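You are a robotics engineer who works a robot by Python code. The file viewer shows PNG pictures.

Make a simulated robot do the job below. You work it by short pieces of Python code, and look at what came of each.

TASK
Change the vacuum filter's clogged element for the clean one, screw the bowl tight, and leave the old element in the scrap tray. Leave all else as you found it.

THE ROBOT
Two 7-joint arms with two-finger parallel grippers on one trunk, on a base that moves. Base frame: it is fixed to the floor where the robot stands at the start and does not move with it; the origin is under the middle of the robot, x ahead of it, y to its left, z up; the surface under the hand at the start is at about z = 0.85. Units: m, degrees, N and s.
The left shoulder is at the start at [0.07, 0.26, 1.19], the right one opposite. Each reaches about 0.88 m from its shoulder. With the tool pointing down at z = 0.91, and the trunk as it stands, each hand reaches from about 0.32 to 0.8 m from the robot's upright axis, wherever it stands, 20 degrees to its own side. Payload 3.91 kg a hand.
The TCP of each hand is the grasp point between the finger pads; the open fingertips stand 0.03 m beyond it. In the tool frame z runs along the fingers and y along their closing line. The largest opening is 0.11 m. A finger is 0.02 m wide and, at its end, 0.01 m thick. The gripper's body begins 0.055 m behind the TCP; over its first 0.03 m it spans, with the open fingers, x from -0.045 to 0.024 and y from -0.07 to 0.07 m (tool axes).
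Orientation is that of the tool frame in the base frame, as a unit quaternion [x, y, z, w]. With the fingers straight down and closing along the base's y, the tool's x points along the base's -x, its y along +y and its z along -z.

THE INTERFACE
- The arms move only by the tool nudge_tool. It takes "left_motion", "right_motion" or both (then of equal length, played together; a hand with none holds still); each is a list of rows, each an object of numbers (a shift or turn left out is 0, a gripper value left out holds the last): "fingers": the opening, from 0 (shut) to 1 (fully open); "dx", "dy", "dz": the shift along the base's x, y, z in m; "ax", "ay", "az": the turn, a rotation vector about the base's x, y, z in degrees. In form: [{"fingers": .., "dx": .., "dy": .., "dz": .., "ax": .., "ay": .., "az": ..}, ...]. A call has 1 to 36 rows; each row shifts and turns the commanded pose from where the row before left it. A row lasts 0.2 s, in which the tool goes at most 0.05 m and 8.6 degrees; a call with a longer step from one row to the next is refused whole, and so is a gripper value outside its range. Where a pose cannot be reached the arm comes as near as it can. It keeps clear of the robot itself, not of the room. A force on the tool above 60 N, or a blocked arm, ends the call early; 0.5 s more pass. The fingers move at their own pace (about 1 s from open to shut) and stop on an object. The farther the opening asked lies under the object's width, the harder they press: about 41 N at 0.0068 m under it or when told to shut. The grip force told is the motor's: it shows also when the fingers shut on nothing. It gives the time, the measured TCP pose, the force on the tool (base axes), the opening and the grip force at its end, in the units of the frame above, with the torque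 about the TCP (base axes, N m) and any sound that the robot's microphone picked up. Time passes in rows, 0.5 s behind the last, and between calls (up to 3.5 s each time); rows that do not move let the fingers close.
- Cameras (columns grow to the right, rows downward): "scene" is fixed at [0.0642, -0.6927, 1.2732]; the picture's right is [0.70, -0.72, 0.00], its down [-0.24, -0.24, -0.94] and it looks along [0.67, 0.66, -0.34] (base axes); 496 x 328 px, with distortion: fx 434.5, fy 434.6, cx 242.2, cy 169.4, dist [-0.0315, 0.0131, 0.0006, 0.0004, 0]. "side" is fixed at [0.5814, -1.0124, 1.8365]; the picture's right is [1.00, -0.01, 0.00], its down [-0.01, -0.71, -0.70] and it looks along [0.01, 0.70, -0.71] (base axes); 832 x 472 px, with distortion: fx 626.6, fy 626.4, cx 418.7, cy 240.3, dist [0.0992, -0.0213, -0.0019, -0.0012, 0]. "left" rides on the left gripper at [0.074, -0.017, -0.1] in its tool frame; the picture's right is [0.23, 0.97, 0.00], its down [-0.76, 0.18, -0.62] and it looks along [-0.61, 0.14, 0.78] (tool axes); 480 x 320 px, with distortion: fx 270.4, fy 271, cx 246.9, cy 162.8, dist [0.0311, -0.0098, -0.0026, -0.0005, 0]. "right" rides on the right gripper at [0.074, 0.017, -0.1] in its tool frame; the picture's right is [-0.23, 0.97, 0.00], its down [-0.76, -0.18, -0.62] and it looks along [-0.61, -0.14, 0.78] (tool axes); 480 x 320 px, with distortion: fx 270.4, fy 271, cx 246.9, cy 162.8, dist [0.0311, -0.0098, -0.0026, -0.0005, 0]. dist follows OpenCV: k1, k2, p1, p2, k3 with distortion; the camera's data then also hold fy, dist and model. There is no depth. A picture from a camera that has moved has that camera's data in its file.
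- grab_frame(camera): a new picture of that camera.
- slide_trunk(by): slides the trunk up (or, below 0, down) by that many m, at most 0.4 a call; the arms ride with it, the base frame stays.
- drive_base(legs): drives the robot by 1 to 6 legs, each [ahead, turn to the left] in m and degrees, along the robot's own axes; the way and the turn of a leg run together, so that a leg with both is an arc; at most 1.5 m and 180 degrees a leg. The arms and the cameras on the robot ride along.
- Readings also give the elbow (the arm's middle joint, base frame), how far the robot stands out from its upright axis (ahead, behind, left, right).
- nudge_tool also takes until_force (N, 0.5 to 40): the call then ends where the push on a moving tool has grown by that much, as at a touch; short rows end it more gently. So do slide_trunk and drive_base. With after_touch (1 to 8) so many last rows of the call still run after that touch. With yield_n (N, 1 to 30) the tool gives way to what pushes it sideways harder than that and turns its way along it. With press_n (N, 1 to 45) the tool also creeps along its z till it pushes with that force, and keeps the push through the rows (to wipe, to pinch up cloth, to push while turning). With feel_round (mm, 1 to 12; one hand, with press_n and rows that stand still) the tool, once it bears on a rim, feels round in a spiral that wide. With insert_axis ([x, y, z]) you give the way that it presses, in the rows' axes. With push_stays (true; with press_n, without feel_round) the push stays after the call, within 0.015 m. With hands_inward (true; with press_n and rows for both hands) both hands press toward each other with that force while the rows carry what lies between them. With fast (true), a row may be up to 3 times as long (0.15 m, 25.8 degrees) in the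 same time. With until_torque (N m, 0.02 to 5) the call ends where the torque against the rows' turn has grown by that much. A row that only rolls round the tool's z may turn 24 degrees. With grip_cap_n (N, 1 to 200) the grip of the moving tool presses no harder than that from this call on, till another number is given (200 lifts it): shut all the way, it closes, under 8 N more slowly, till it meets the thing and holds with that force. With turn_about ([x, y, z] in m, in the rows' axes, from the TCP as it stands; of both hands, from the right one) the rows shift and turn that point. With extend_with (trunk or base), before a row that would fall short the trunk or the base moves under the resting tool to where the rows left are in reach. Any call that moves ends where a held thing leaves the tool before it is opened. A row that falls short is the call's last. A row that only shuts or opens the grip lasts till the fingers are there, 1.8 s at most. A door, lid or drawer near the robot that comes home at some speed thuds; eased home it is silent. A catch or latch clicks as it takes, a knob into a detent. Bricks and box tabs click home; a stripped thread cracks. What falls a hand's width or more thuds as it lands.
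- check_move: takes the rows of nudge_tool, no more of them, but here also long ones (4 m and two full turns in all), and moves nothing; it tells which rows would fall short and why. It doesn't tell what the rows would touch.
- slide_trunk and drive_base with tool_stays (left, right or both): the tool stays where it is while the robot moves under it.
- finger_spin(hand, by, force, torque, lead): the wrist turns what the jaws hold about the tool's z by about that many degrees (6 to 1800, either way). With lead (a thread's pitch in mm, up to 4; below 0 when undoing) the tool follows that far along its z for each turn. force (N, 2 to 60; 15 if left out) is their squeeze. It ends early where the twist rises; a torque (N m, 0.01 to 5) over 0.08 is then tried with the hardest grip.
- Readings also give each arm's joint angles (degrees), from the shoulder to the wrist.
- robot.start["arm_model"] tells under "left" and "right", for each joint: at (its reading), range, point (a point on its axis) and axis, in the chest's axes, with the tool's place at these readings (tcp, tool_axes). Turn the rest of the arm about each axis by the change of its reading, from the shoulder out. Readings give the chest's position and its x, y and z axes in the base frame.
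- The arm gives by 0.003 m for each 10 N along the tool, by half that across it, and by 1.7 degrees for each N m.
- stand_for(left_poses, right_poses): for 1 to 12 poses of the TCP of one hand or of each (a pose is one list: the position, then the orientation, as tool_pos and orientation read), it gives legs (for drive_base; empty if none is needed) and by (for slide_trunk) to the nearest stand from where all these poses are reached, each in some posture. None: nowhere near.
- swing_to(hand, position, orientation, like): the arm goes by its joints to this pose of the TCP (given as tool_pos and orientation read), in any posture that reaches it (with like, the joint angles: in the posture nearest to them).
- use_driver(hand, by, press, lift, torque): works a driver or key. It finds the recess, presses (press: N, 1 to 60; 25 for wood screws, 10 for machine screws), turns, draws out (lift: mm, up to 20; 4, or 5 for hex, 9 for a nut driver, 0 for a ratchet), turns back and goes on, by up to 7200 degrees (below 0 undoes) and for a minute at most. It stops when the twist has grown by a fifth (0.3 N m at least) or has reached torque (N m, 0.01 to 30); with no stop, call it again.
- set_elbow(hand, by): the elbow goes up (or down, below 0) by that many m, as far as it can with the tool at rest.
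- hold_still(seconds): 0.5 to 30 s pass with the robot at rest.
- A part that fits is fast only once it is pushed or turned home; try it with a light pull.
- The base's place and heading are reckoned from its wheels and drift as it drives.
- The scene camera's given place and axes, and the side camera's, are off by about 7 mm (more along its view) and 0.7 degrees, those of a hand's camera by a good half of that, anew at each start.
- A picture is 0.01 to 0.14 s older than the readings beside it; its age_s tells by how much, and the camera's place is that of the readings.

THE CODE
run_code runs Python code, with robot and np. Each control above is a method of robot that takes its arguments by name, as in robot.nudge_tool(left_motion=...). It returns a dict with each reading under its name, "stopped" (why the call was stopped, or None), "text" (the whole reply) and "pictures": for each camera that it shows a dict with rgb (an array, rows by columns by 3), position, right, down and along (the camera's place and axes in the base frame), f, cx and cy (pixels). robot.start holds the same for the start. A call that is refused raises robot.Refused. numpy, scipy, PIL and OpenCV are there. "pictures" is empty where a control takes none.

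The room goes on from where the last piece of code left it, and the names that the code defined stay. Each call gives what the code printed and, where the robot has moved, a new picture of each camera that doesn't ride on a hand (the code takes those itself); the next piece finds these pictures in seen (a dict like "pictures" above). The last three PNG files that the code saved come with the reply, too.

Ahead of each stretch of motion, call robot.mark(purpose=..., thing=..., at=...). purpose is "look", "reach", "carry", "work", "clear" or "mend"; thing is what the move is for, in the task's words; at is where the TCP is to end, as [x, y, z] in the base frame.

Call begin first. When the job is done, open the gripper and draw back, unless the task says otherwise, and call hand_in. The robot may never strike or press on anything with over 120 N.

Request:
begin()

```text
The code runs in /workdir/runs/start0.
time_s: 0.0
left_tool_pos: [0.563, 0.0428, 1.1783]
left_orientation: [0.0, 1.0, 0.001, -0.001]
left_wrist_force: [0.5, -0.2, -0.4]
left_moment: [-0.02, -0.01, 0.01]
left_width: 0.1099
left_finger_force: 0.1
left_joint angles: [129.1, -4.8, -116.2, 64.0, -83.6, 47.4, 152.0]
left_elbow: [0.3696, 0.2009, 1.416]
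right_tool_pos: [0.4835, -0.4094, 1.1792]
right_orientation: [0.0, 1.0, 0.0, 0.001]
right_wrist_force: [0.0, 0.3, -0.3]
right_moment: [0.02, -0.02, 0.01]
right_width: 0.1103
right_finger_force: 0.1
right_joint angles: [-25.0, 146.1, 25.3, 100.2, -65.1, 45.4, 136.3]
right_elbow: [0.2293, -0.4585, 1.4716]
trunk travel left (down, up): [-0.7, 0.24]
robot x, y, heading: [0.0012, -0.0008, 0.1]
stands out: [0.617, 0.284, 0.323, 0.541]
chest position: [-0.0008, -0.0012, 1.1901]
chest axes: [[1.0, 0.0, -0.0002], [0.0, 1.0, 0.0002], [0.0002, -0.0002, 1.0]]
at 0 s; pictures: scene, side
```

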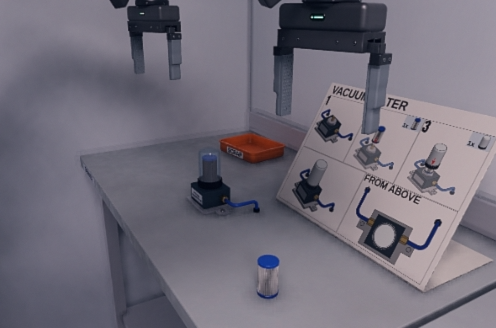

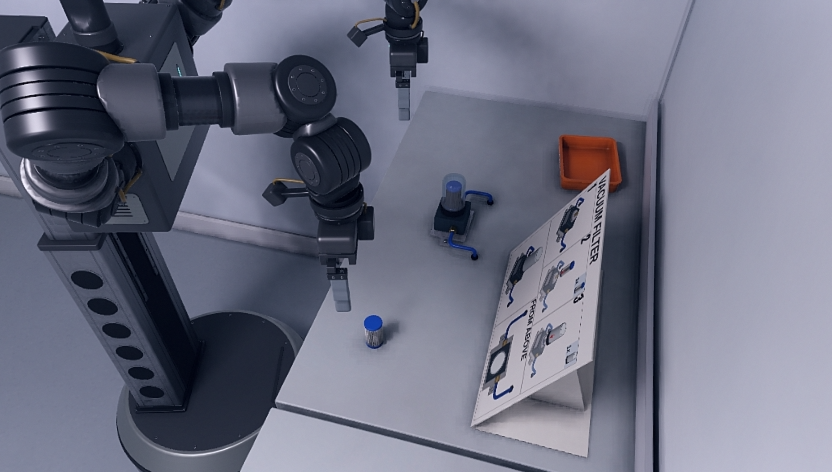

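```python
import numpy as np, cv2
from PIL import Image
print(robot.start.keys())
for k,v in robot.start['pictures'].items():
    print(k,{a:(b if a!='rgb' else b.shape) for a,b in v.items()})
def save(name,rgb,s=1,box=None):
    im=Image.fromarray(rgb)
    if box: im=im.crop(box)
    if s!=1: im=im.resize((int(im.width*s),int(im.height*s)),Image.LANCZOS)
    im.save(name)
P={}
for c in ['left','right']:
    r=robot.grab_frame(camera=c)
    P[c]=r['pictures'][c]
    print(c,{a:(b if a!='rgb' else b.shape) for a,b in P[c].items()})
    save(c+'.png',P[c]['rgb'],2)
save('card.png',robot.start['pictures']['scene']['rgb'],5,(270,70,496,300))
print(robot.start['arm_model'])
```

```text
dict_keys(['stopped', 'text', 'time_s', 'left_tool_pos', 'left_orientation', 'left_wrist_force', 'left_moment', 'left_width', 'left_finger_force', 'left_joint angles', 'left_elbow', 'right_tool_pos', 'right_orientation', 'right_wrist_force', 'right_moment', 'right_width', 'right_finger_force', 'right_joint angles', 'right_elbow', 'trunk travel left (down, up)', 'robot x, y, heading', 'stands out', 'chest position', 'chest axes', 'pictures', 'arm_model'])
scene {'position': array([ 0.0642, -0.6927,  1.2732]), 'right': array([ 0.6983, -0.7158,  0.    ]), 'down': array([-0.2446, -0.2386, -0.9398]), 'along': array([ 0.6727,  0.6563, -0.3417]), 'f': 434.5, 'cx': 242.2, 'cy': 169.4, 'fy': 434.6, 'dist': array([-0.0315,  0.0131,  0.0006,  0.0004,  0.    ]), 'model': 'radial', 'age_s': 0.044, 'rgb': (328, 496, 3)}
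right {'position': array([ 0.4094, -0.3922,  1.2791]), 'right': array([0.2276, 0.9738, 0.    ]), 'down': array([ 0.7612, -0.1779,  0.6236]), 'along': array([ 0.6073, -0.1419, -0.7817]), 'f': 270.4, 'cx': 246.9, 'cy': 162.8, 'fy': 271.0, 'dist': array([ 0.0311, -0.0098, -0.0026, -0.0005,  0.    ]), 'model': 'radial', 'age_s': 0.047, 'rgb': (320, 480, 3)}
left {'position': array([0.4899, 0.0249, 1.2788]), 'right': array([-2.261e-01,  9.741e-01, -6.000e-04]), 'down': array([0.7616, 0.1771, 0.6233]), 'along': array([ 0.6073,  0.1405, -0.782 ]), 'f': 270.4, 'cx': 246.9, 'cy': 162.8, 'fy': 271.0, 'dist': array([ 0.0311, -0.0098, -0.0026, -0.0005,  0.    ]), 'model': 'radial', 'age_s': 0.023, 'rgb': (320, 480, 3)}
side {'position': array([ 0.5814, -1.0124,  1.8365]), 'right': array([ 0.9999, -0.0122,  0.    ]), 'down': array([-0.0087, -0.7118, -0.7024]), 'along': array([ 0.0085,  0.7023, -0.7118]), 'f': 626.6, 'cx': 418.7, 'cy': 240.3, 'fy': 626.4, 'dist': array([ 0.0992, -0.0213, -0.0019, -0.0012,  0.    ]), 'model': 'radial', 'age_s': 0.034, 'rgb': (472, 832, 3)}
left {'position': array([0.4899, 0.0249, 1.2788]), 'right': array([-2.261e-01,  9.741e-01, -6.000e-04]), 'down': array([0.7616, 0.1771, 0.6233]), 'along': array([ 0.6073,  0.1405, -0.782 ]), 'f': 270.4, 'cx': 246.9, 'cy': 162.8, 'fy': 271.0, 'dist': array([ 0.0311, -0.0098, -0.0026, -0.0005,  0.    ]), 'model': 'radial', 'age_s': 0.023, 'rgb': (320, 480, 3)}
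right {'position': array([ 0.4094, -0.3922,  1.2791]), 'right': array([0.2276, 0.9738, 0.    ]), 'down': array([ 0.7612, -0.1779,  0.6236]), 'along': array([ 0.6073, -0.1419, -0.7817]), 'f': 270.4, 'cx': 246.9, 'cy': 162.8, 'fy': 271.0, 'dist': array([ 0.0311, -0.0098, -0.0026, -0.0005,  0.    ]), 'model': 'radial', 'age_s': 0.047, 'rgb': (320, 480, 3)}
{'left': {'at': [129.08, -4.78, -116.23, 63.96, -83.65, 47.38, 152.05], 'range': [[-66.0, 170.0], [-23.0, 147.0], [-147.0, 147.0], [2.0, 144.0], [-84.0, 84.0], [-115.0, 115.0], [-172.0, 172.0]], 'point': [[0.0698, 0.188, 0.0001], [0.0698, 0.2604, 0.0], [0.1576, 0.2509, 0.0714], [0.3693, 0.2011, 0.2257], [0.5126, 0.0161, 0.2312], [0.563, 0.0428, 0.1787], [0.5631, 0.0428, 0.1237]], 'axis': [[0.0, -1.0, 0.0002], [-0.6306, 0.0001, 0.7761], [-0.7734, 0.0833, -0.6284], [0.5943, 0.4404, -0.673], [-0.598, -0.3176, -0.7359], [-0.4687, 0.8833, -0.0003], [-0.0002, 0.0002, 1.0]], 'slides': [False, False, False, False, False, False, False], 'tcp': [0.5631, 0.0428, -0.0113], 'tool_axes': [[-1.0, 0.0, -0.0002], [0.0, 1.0, -0.0002], [0.0002, -0.0002, -1.0]]}, 'right': {'at': [-24.96, 146.14, 25.3, 100.17, -65.09, 45.37, 136.26], 'range': [[-66.0, 170.0], [-23.0, 147.0], [-147.0, 147.0], [2.0, 144.0], [-84.0, 84.0], [-115.0, 115.0], [-172.0, 172.0]], 'point': [[0.0698, -0.1876, 0.0001], [0.0698, -0.2599, 0.0001], [0.1096, -0.3232, 0.0856], [0.2309, -0.4597, 0.2799], [0.4424, -0.3709, 0.2334], [0.4823, -0.4091, 0.1789], [0.4823, -0.4091, 0.1239]], 'axis': [[0.0, -1.0, 0.0002], [-0.9067, 0.0001, 0.4218], [0.3503, -0.5571, 0.753], [-0.175, 0.7508, 0.6369], [0.5072, -0.4857, 0.712], [0.6916, 0.7223, 0.0], [0.0003, -0.0002, -1.0]], 'slides': [False, False, False, False, False, False, False], 'tcp': [0.4824, -0.4091, -0.0111], 'tool_axes': [[-1.0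, 0.0004, -0.0003], [0.0004, 1.0, -0.0002], [0.0003, -0.0002, -1.0]]}}
at 0 s; pictures: left.png, right.png, card.png
```

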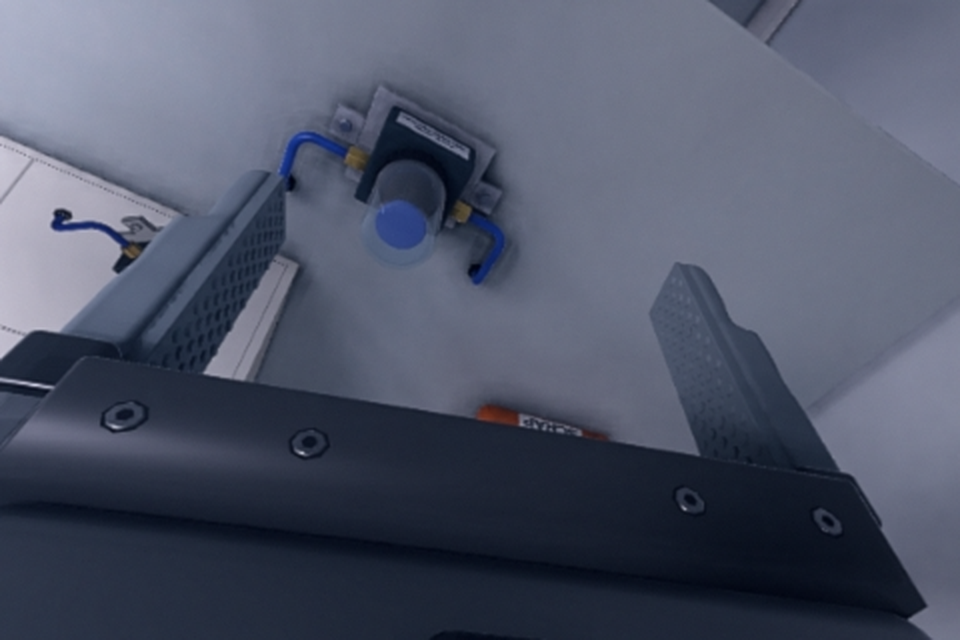

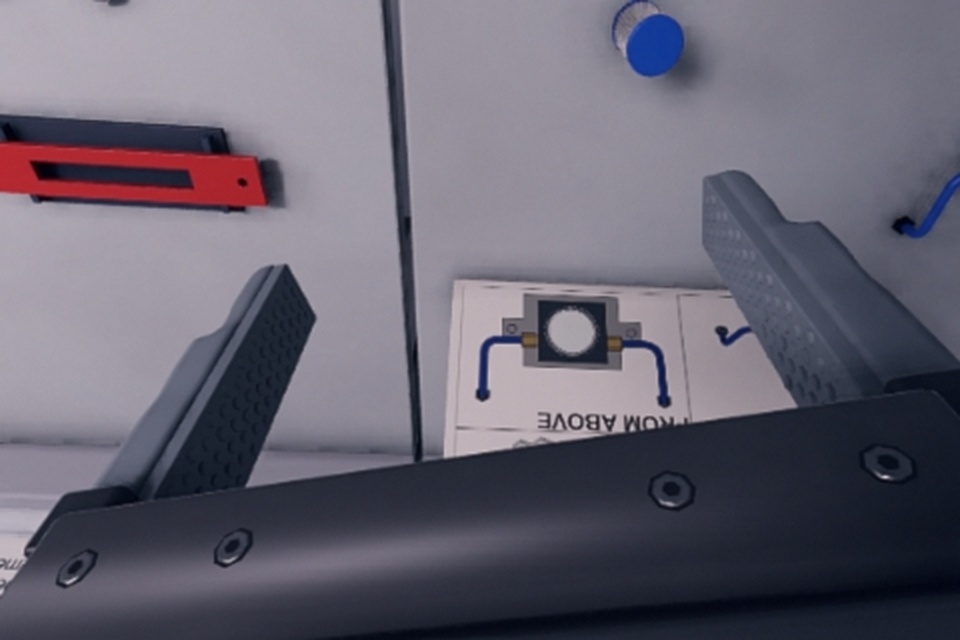

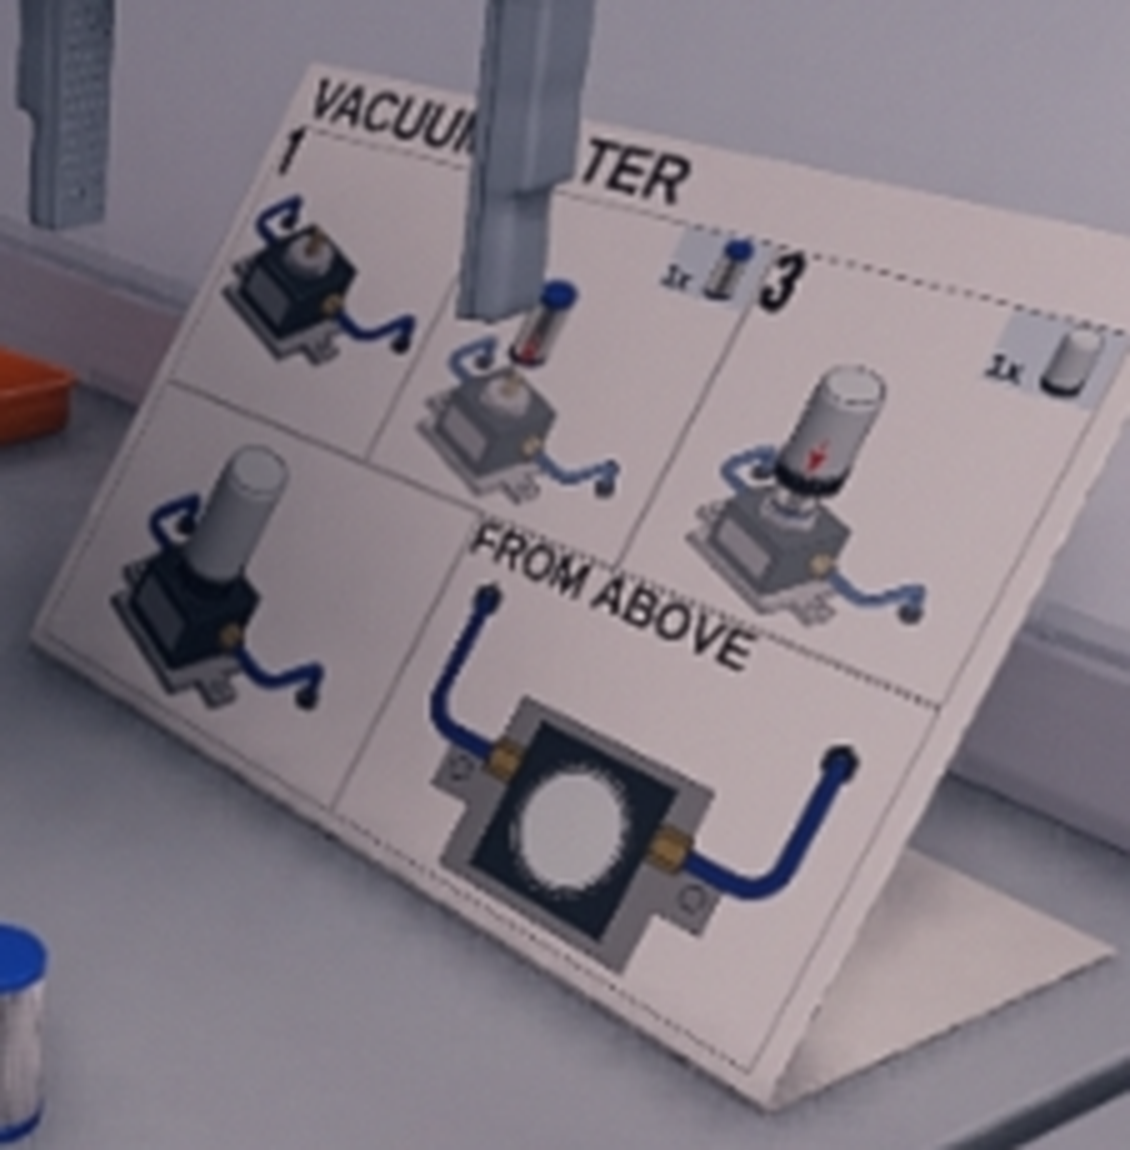

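```python
S=robot.start['pictures']
def avg(cam,n=6):
    ps=[robot.grab_frame(camera=cam)['pictures'][cam] for i in range(n)]
    p=dict(ps[-1]); p['rgb']=np.mean([q['rgb'].astype(float) for q in ps],0).round().astype(np.uint8); return p
A0={c:avg(c) for c in ['scene','side','left','right']}
from PIL import ImageDraw
def crop(p,box,s,gamma=0.7,grid=10):
    rgb=p['rgb'] if isinstance(p,dict) else p
    a=(255*(rgb/255.)**gamma).astype(np.uint8)
    im=Image.fromarray(a).crop(box); im=im.resize((im.width*s,im.height*s),Image.BICUBIC)
    d=ImageDraw.Draw(im)
    if grid:
        for x in range((box[0]//grid+1)*grid,box[2],grid):
            X=(x-box[0]+0.5)*s; d.line([(X,0),(X,8)],fill=(255,255,0)); d.text((X+2,8),str(x),fill=(255,255,0))
        for y in range((box[1]//grid+1)*grid,box[3],grid):
            Y=(y-box[1]+0.5)*s; d.line([(0,Y),(8,Y)],fill=(255,255,0)); d.text((10,Y-4),str(y),fill=(255,255,0))
    return im
def hcat(ims,name):
    W=sum(i.width for i in ims);H=max(i.height for i in ims)
    o=Image.new('RGB',(W,H)); x=0
    for i in ims: o.paste(i,(x,0)); x+=i.width
    o.save(name)
hcat([crop(A0['scene'],(180,140,270,225),9),crop(A0['scene'],(245,245,295,305),9)],'a.png')
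hcat([crop(A0['side'],(420,165,505,265),9),crop(A0['side'],(355,305,405,360),9)],'b.png')
hcat([crop(A0['left'],(135,35,265,150),7),crop(A0['right'],(295,0,355,50),7)],'c.png')
```

```text
at 0 s; pictures: a.png, b.png, c.png
```

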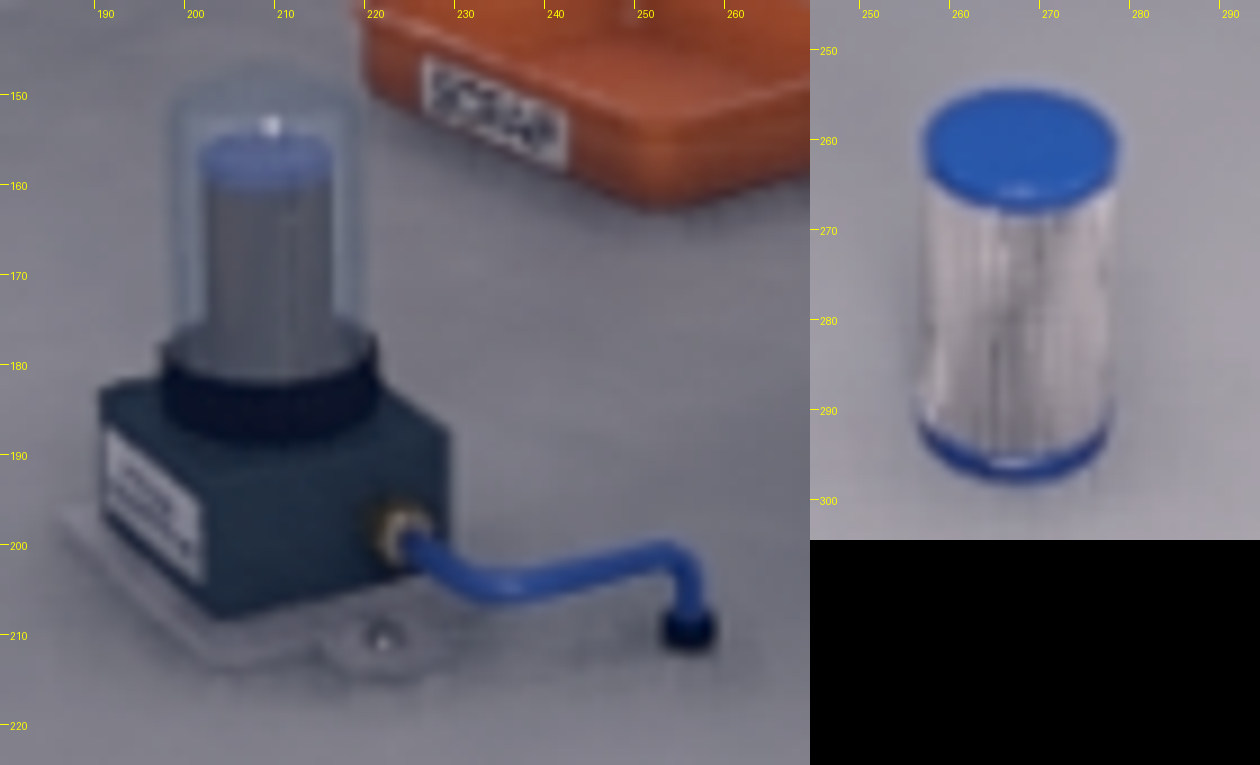

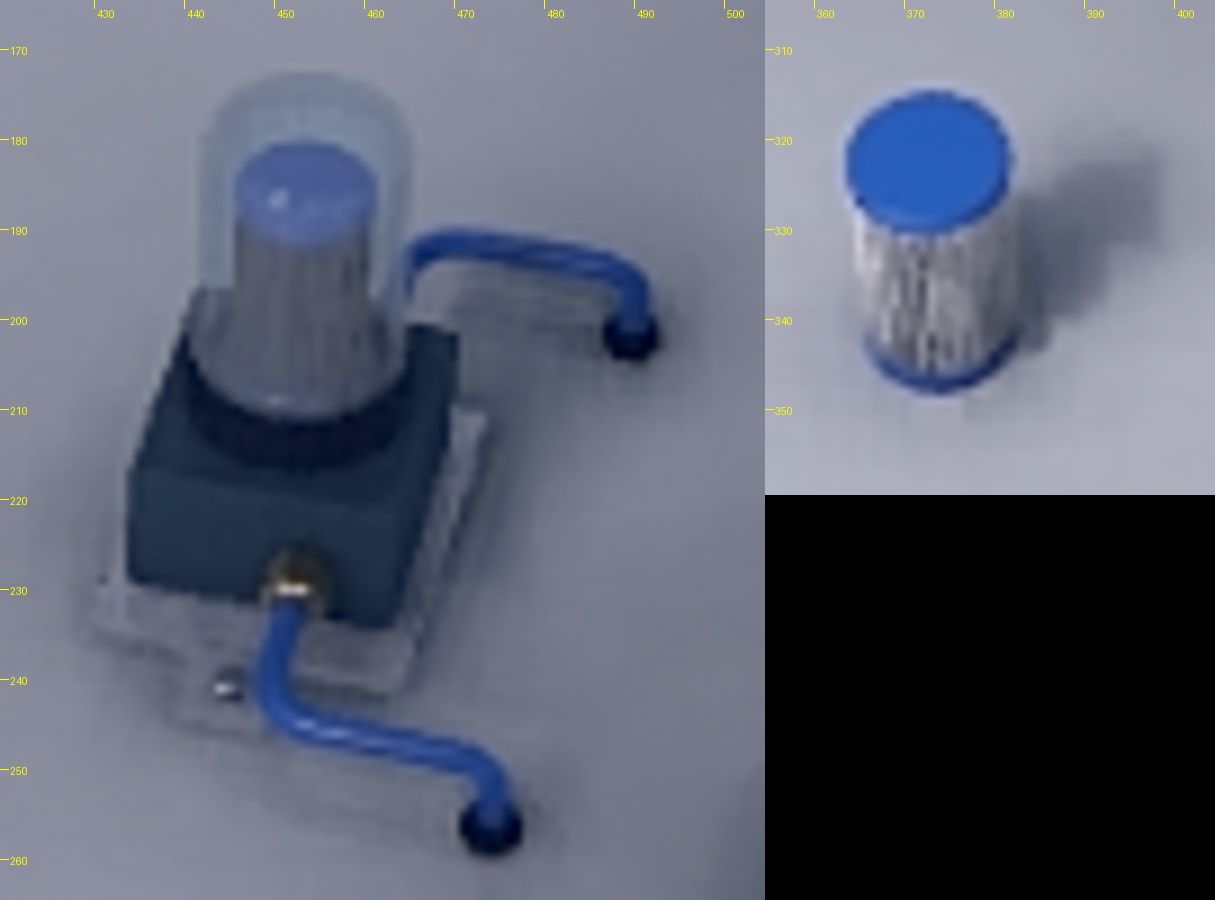

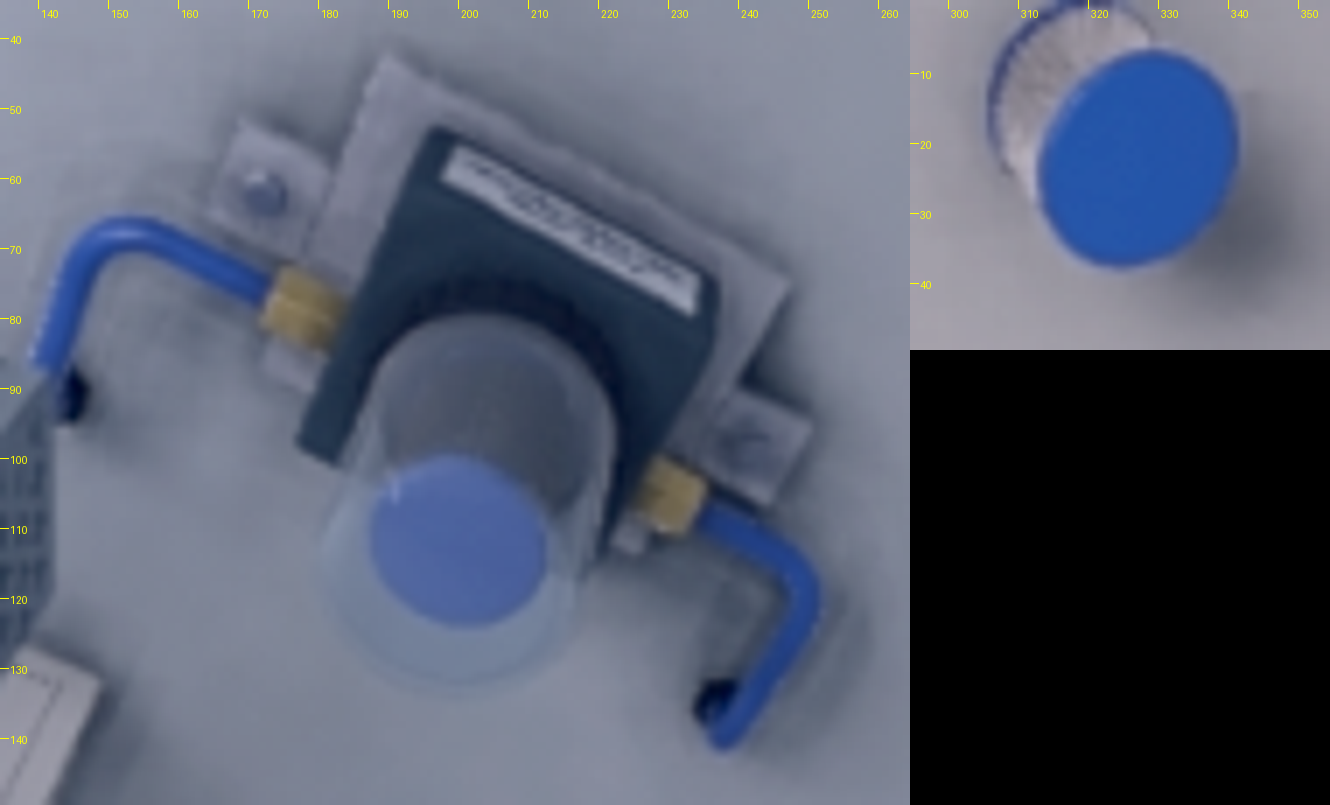

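```python
from scipy.spatial.transform import Rotation as Rot
from scipy.optimize import least_squares
def Kof(p): return np.array([[p['f'],0,p['cx']],[0,p['fy'],p['cy']],[0,0,1.]])
def Rof(p):
    R=np.array([p['right'],p['down'],p['along']],float); u,s,vt=np.linalg.svd(R); return u@vt
def ray(p,uv):
    n=cv2.undistortPoints(np.array([[uv]],float),Kof(p),np.array(p['dist'],float))[0,0]
    d=Rof(p).T@np.array([n[0],n[1],1]); return np.array(p['position'],float),d/np.linalg.norm(d)
def proj(p,X):
    X=np.atleast_2d(np.array(X,float)); c=(X-p['position'])@Rof(p).T
    return cv2.projectPoints(c,np.zeros(3),np.zeros(3),Kof(p),np.array(p['dist'],float))[0][:,0]
def tri(obs):
    M=np.zeros((3,3));b=np.zeros(3);rs=[]
    for p,uv in obs:
        o,d=ray(p,uv); Q=np.eye(3)-np.outer(d,d); M+=Q;b+=Q@o; rs.append((o,Q))
    X=np.linalg.solve(M,b); return X.round(4),[round(float(np.linalg.norm(Q@(X-o)))*1000,1) for o,Q in rs]
def onz(p,uv,z):
    o,d=ray(p,uv); return (o+d*(z-o[2])/d[2]).round(4)
sc,sd,l0,r0=[A0[c] for c in ['scene','side','left','right']]
print('old cap',tri([(sc,(209,157.2)),(sd,(453.5,185.7)),(l0,(200,111.8))]))
print('new cap',tri([(sc,(267.8,260.8)),(sd,(372.7,322.3)),(r0,(327,22))]))
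print('hose foot R',tri([(sc,(256,209.5)),(sd,(474,256.5)),(l0,(143.5,91))]))
print('hose foot L',tri([(sd,(489.7,202)),(l0,(237.3,135))]))
print('screw',tri([(sc,(222,210.3)),(sd,(445,240.5)),(l0,(172.3,62.3))]))
print('head corner near',tri([(sc,(203.5,193)),(sd,(433.7,216.5)),(l0,(196.3,52.8+6))]))
hcat([crop(sc,(115,0,195,90),8),crop(sc,(260,40,400,145),6)],'a.png')
hcat([crop(sd,(380,55,430,130),9),crop(sd,(315,245,365,320),9)],'b.png')
hcat([crop(sc,(210,125,295,170),8),crop(sd,(550,125,630,200),8)],'c.png')
```

```text
old cap (array([0.6673, 0.003 , 0.9685]), [3.0, 2.1, 3.1])
new cap (array([ 0.5052, -0.3146,  0.9141]), [2.3, 2.2, 1.7])
hose foot R (array([ 0.7114, -0.0993,  0.8586]), [3.5, 1.5, 2.5])
hose foot L (array([0.7572, 0.0691, 0.8624]), [2.5, 2.5])
screw (array([ 0.6512, -0.0547,  0.8631]), [2.4, 1.3, 1.4])
head corner near (array([ 0.6272, -0.0177,  0.8998]), [5.4, 1.8, 4.2])
at 0 s; pictures: a.png, b.png, c.png
```

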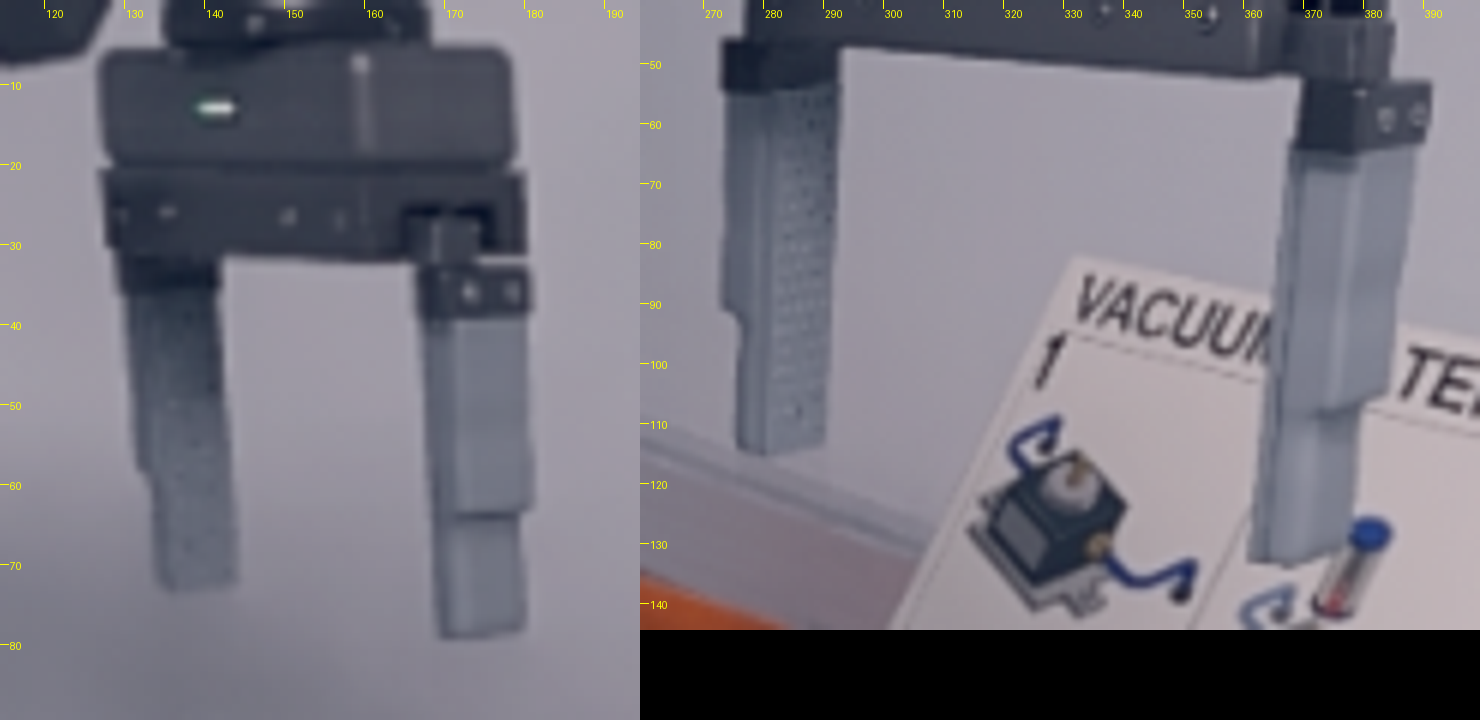

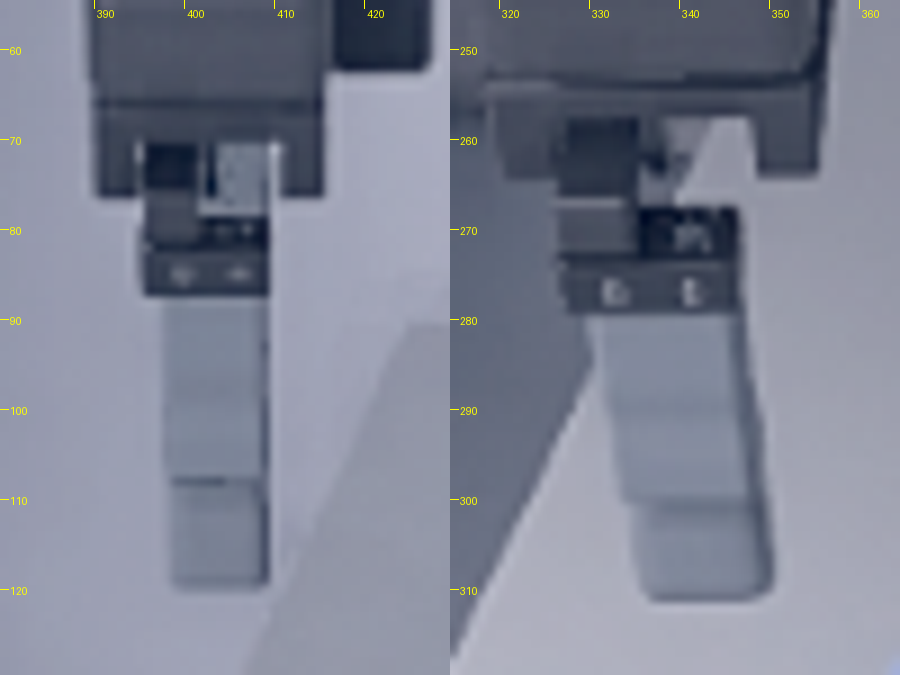

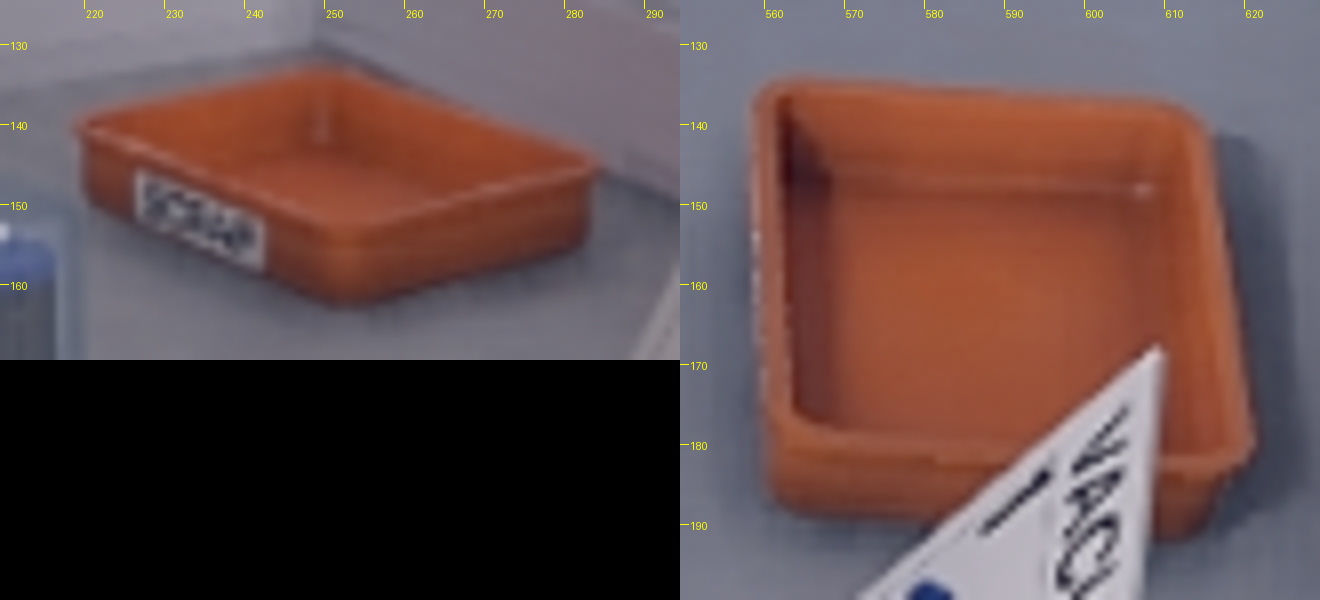

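```python
st=robot.start
def pose(r,h): return np.array(r[h+'_tool_pos'],float),Rot.from_quat(r[h+'_orientation']).as_matrix()
def tips(r,h):
    t,R=pose(r,h); w=r[h+'_width']/2; out=[]
    for s in (-1,1):
        for (x,y) in [(-.01,w),(.01,w),(.01,w+.01),(-.01,w+.01)]:
            out.append(t+R@np.array([x,s*y,.03]))
    return np.array(out)
def mark(im,box,s,uvs,col=(255,0,0)):
    d=ImageDraw.Draw(im)
    for u,v in uvs:
        X=(u-box[0]+.5)*s;Y=(v-box[1]+.5)*s; d.ellipse([X-2,Y-2,X+2,Y+2],fill=col)
    return im
def cm(p,box,s,X,**k): return mark(crop(p,box,s,**k),box,s,proj(p,X))
T=np.vstack([tips(st,'left'),tips(st,'right')])
hcat([cm(sc,(120,55,190,90),9,T),cm(sc,(265,95,390,145),7,T)],'a.png')
hcat([cm(l0,(110,70,160,130),9,T[:8]),cm(l0,(315,120,365,180),9,T[:8]),cm(sd,(385,95,425,130),9,T)],'b.png')
hcat([cm(r0,(115,120,170,180),9,T[8:]),cm(r0,(340,75,390,135),9,T[8:]),cm(sd,(325,285,365,320),9,T)],'c.png')
print(proj(sc,T).round(1),proj(sd,T).round(1),proj(l0,T[:8]).round(1),proj(r0,T[8:]).round(1))
```

```text
[[173.5  81.1]
 [164.9  82.3]
 [168.1  82.8]
 [176.7  81.7]
 [141.3  75.6]
 [133.   76.6]
 [130.4  76.1]
 [138.7  75.2]
 [365.2 130.7]
 [355.9 134.2]
 [364.2 135.9]
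 [373.4 132.4]
 [287.4 115.1]
 [277.3 117.7]
 [271.2 116.4]
 [281.3 113.8]] [[407.8 119.7]
 [397.2 119.8]
 [397.2 122.9]
 [407.8 122.8]
 [407.7  87.8]
 [397.8  87.8]
 [397.8  85.1]
 [407.7  85.1]
 [350.7 307.5]
 [336.3 307.7]
 [335.7 313.4]
 [350.3 313.2]
 [355.5 250.2]
 [342.2 250.3]
 [342.7 245.6]
 [355.8 245.5]] [[145.8 116.9]
 [145.6  81.9]
 [124.4  77.2]
 [126.5 113. ]
 [334.1 154.2]
 [349.5 125.9]
 [366.2 129.3]
 [349.6 157.2]] [[161.4 155.9]
 [146.2 127.8]
 [129.6 131.2]
 [146.  158.9]
 [350.5 118.8]
 [350.8  84. ]
 [372.   79.3]
 [369.8 115. ]]
at 0 s; pictures: a.png, b.png, c.png
```

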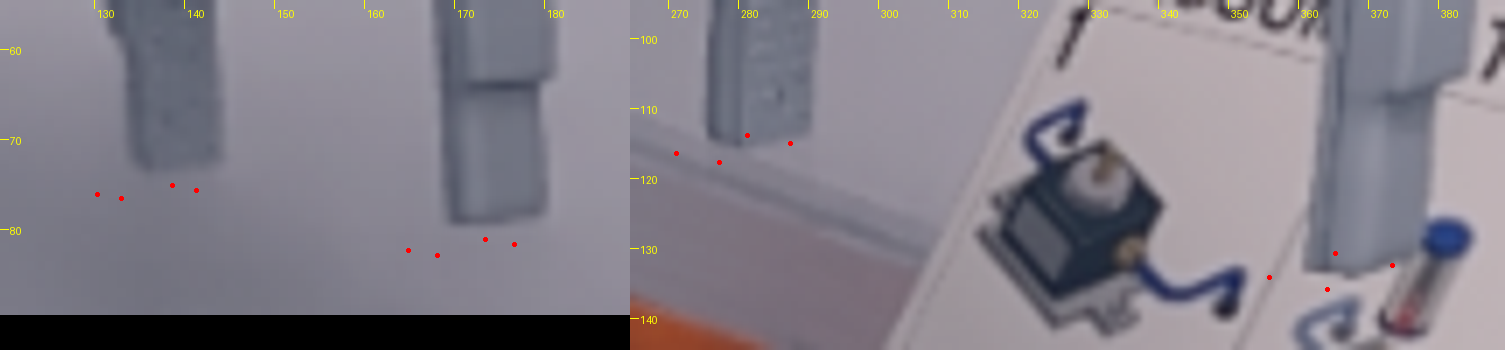

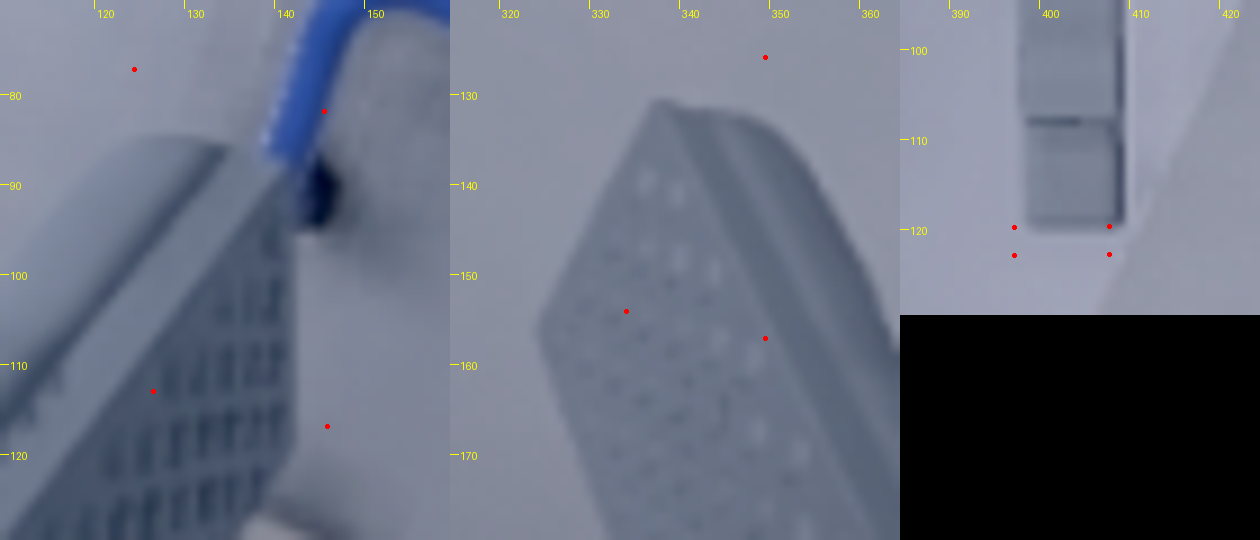

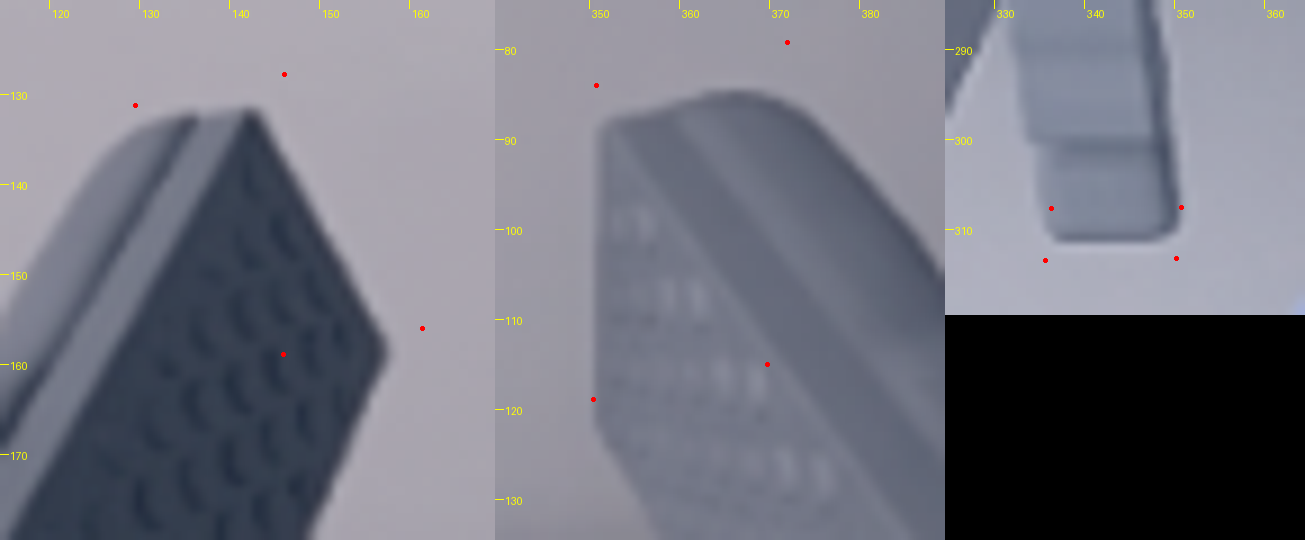

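```python
hcat([crop(sc,(265,185,295,215),12,grid=5),crop(sd,(498,238,528,268),12,grid=5),crop(l0,(135,117,165,147),12,grid=5),crop(sd,(595,155,625,185),12,grid=5)],'a.png')
hcat([crop(sc,(410,275,440,305),12,grid=5),crop(sd,(458,410,488,440),12,grid=5),crop(r0,(212,125,242,155),12,grid=5),crop(r0,(435,95,465,125),12,grid=5)],'b.png')
save('c.png',(255*(sc['rgb']/255.)**0.6).astype(np.uint8),3,(0,130,300,328))
```

```text
at 0 s; pictures: a.png, b.png, c.png
```

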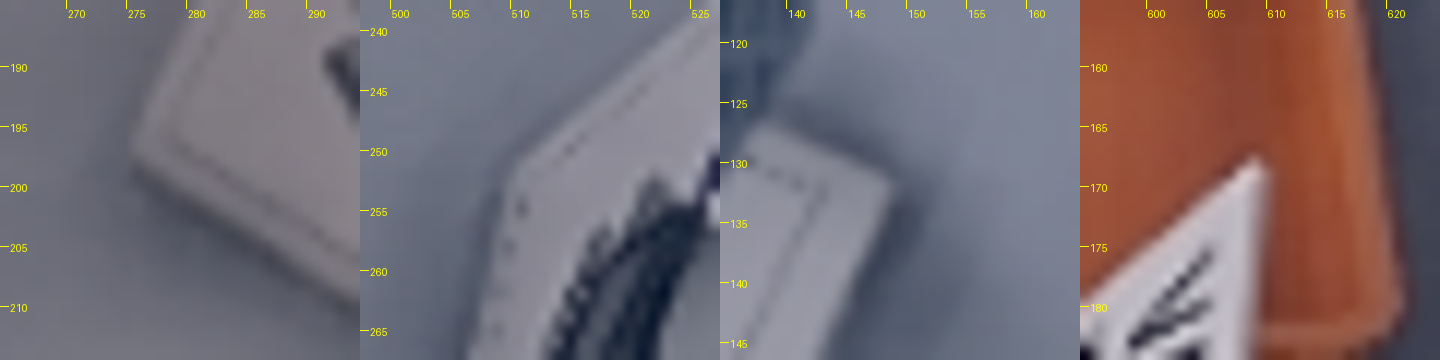

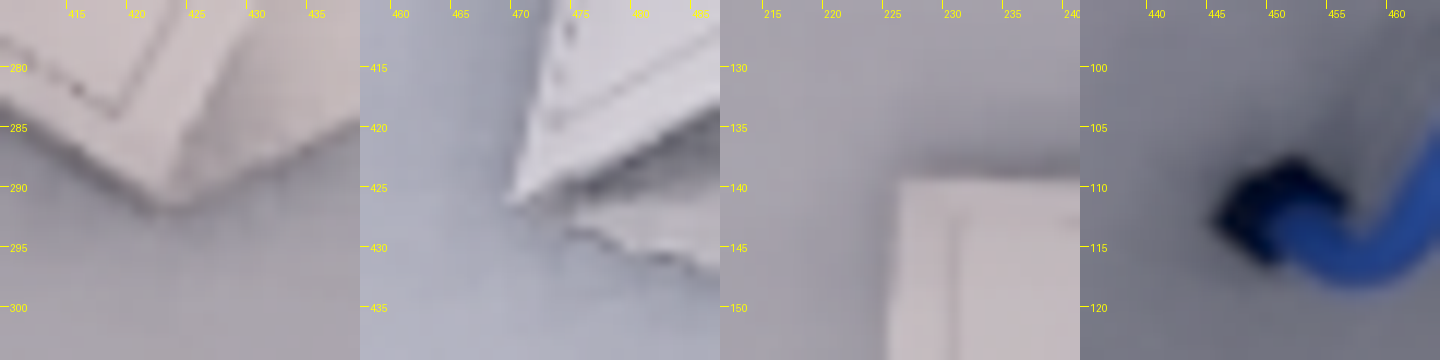

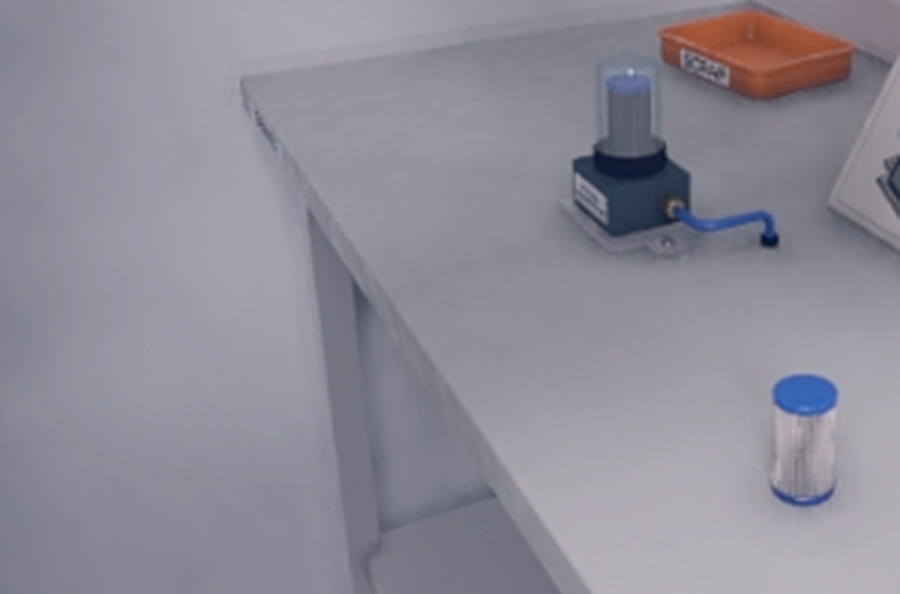

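```python
def corr(p,e):
    q=dict(p); R=Rof(p)
    q['position']=np.array(p['position'],float)+R.T@e[:3]
    R2=Rot.from_rotvec(e[3:]).as_matrix()@R
    q['right'],q['down'],q['along']=R2; return q
cams=['scene','side','left','right']
obs={ # name: list of (cam, pic, uv)
'old':[('scene',sc,(209,157.0)),('side',sd,(453.5,185.7)),('left',l0,(200,111.8))],
'new':[('scene',sc,(267.8,260.6)),('side',sd,(372.7,322.2)),('right',r0,(327,22))],
'footR':[('scene',sc,(256,209.5)),('side',sd,(474,256.3)),('left',l0,(143.3,91)),('right',r0,(451.2,112))],
'footL':[('side',sd,(489.7,202)),('left',l0,(237.3,135))],
'screwR':[('scene',sc,(222,210.3)),('side',sd,(445,240.3)),('left',l0,(172.3,62.3))],
'cardBL':[('scene',sc,(275.3,198)),('side',sd,(509.5,251)),('left',l0,(149.3,131.3))],
'cardBR':[('scene',sc,(423,291)),('side',sd,(469.7,426.7)),('right',r0,(226.2,139.2))],
'cardTL':[('scene',sc,(331.5,82)),('side',sd,(609.7,167))],
}
def tl(r,h,v): t,R=pose(r,h); return t+R@np.array(v)
def known(g):
    zt,hx,w=g
    K=[]
    for h,p,uvs in [('left',l0,[(142.5,119.5),(141.5,87.5),(323.8,156),(337.5,130)]),('right',r0,[(157.8,158.7),(142.8,131.2),(350.5,121.5),(351,87.7)])]:
        for v,uv in zip([(-hx,-w,zt),(hx,-w,zt),(-hx,w,zt),(hx,w,zt)],uvs): K.append((h,p,tl(st,h,v),uv))
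    K+= [('scene',sc,tl(st,'left',(0,w+.005,zt)),(138.8,72.6)),('scene',sc,tl(st,'left',(0,-w-.005,zt)),(174.6,78.4)),
         ('scene',sc,tl(st,'right',(0,w+.005,zt)),(282.8,113.6)),('scene',sc,tl(st,'right',(0,-w-.005,zt)),(369.3,131.6)),
         ('side',sd,tl(st,'left',(0,-w-.009,zt)),(403.9,120)),('side',sd,tl(st,'right',(0,-w-.009,zt)),(342.6,311.3))]
    return K
def BA(obs,extra=None):
    names=list(obs); X0=np.array([tri([(p,uv) for c,p,uv in obs[n]])[0] for n in names])
    def f(x):
        E={c:x[6*i:6*i+6] for i,c in enumerate(cams)}; g=x[24:27]; X=x[27:].reshape(-1,3); r=[]
        for n,Xi in zip(names,X):
            for c,p,uv in obs[n]: r+=list((proj(corr(p,E[c]),Xi)[0]-uv)/0.5)
        for c,p,Xi,uv in known(g): r+=list((proj(corr(p,E[c]),Xi)[0]-uv)/0.7)
        for c in cams:
            k=1 if c in('scene','side') else .55
            r+=list(E[c][:3]/(np.array([.004,.004,.007])*k))+list(E[c][3:]/(np.radians(.45)*k))
        r+=list((g-[.03,.01,.055])/[.0015,.0007,.0005])
        return np.array(r)
    s=least_squares(f,np.r_[np.zeros(24),[.03,.01,.055],X0.ravel()],x_scale=0.001)
    C=np.linalg.inv(s.jac.T@s.jac); sig=np.sqrt(np.diag(C))
    E={c:s.x[6*i:6*i+6] for i,c in enumerate(cams)}
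    for c in cams: print(c,(E[c][:3]*1000).round(1),np.degrees(E[c][3:]).round(2))
    print('g',s.x[24:27],'cost',s.cost,len(s.fun))
    W={n:s.x[27+3*i:30+3*i] for i,n in enumerate(names)}
    for i,n in enumerate(names): print(n,W[n].round(4),(sig[27+3*i:30+3*i]*1000).round(1))
    return E,W
E,W=BA(obs)
csc,csd,cl0,cr0=[corr(A0[c],E[c]) for c in cams]
for n,a,b in [('trayNL',(219,140),(558.5,135)),('trayFL',(250,132),(615,137.5)),('trayFR',(285,145),(621.5,183)),('trayNR',(252,154),(560,180)),('table',(80.5,155.5),(425.5,90)),('bowltop',(209,151),(453.5,181)),('collar',(209.4,178.2),(452.7,202))]:
    print(n,tri([(csc,a),(csd,b)]))
print(onz(csd,(275,405),.853),onz(csd,(425.5,90),.853),onz(csc,(80.5,155.5),.853),onz(csc,(197,327),.853))
```

```text
scene [-1.1 -0.7  1.8] [0.39 0.34 0.25]
side [ 1.9 -1.7  3.8] [0.28 0.17 0.11]
left [ 4.2 -0.7 -7.2] [-0.03 -0.08  0.13]
right [ 0.4 -1.9  2. ] [-0.01 -0.24  0.12]
g [0.0299569  0.00969703 0.05533576] cost 12.154454904893742 101
old [0.6649 0.0063 0.9617] [1.1 0.9 1.9]
new [ 0.5041 -0.3123  0.9085] [0.9 0.8 2. ]
footR [ 0.7093 -0.098   0.853 ] [1.3 1.2 2.1]
footL [0.7571 0.073  0.8536] [1.7 1.7 2.9]
screwR [ 0.6485 -0.0526  0.8566] [1.2 1.2 2.1]
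cardBL [ 0.7858 -0.0869  0.855 ] [1.5 1.3 2.3]
cardBR [ 0.6732 -0.4914  0.8562] [1.4 1.1 2.2]
cardTL [ 0.9339 -0.1234  1.1135] [2.  2.1 2.2]
trayNL (array([0.9451, 0.2828, 0.8859]), [1.1, 1.1])
trayFL (array([1.0832, 0.2772, 0.8836]), [2.1, 2.1])
trayFR (array([1.0617, 0.1083, 0.8798]), [2.2, 2.2])
trayNR (array([0.9217, 0.116 , 0.8828]), [0.8, 0.8])
table (array([0.6158, 0.5567, 0.8469]), [0.2, 0.2])
bowltop (array([0.6648, 0.0052, 0.9762]), [0.5, 0.5])
collar (array([0.6664, 0.0095, 0.9109]), [0.9, 0.9])
[ 0.3394 -0.4451  0.853 ] [0.6157 0.5467 0.853 ] [0.6081 0.5395 0.853 ] [ 0.3719 -0.2983  0.853 ]
at 0 s; pictures: none, as the robot has not moved
```

```python
def qd(yaw=0,lean=0):
    R=Rot.from_euler('z',yaw,degrees=True)*Rot.from_euler('y',-lean,degrees=True)*Rot.from_quat([0,1,0,0])
    return [float(v) for v in R.as_quat()]
for tx,lean in [(0.97,0),(0.985,0),(0.985,10),(0.985,20)]:
    Lp=[[.665,.006,.95]+qd(-20),[.665,.006,1.05]+qd(-20),[tx,.2,.905]+qd(-10,lean),[tx,.2,.98]+qd(-10,lean),[.504,-.312,.9]+qd(-50),[.504,-.312,1.0]+qd(-50)]
    Rp=[[.665,.006,.955]+qd(20),[.665,.006,1.08]+qd(20)]
    r=robot.stand_for(left_poses=Lp,right_poses=Rp)
    print(tx,lean,r['text'] if r else None)
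```

```text
0.97 0 legs: None
by: None
0.985 0 legs: None
by: None
0.985 10 legs: None
by: None
0.985 20 legs: None
by: None
at 0 s; pictures: scene, side
```

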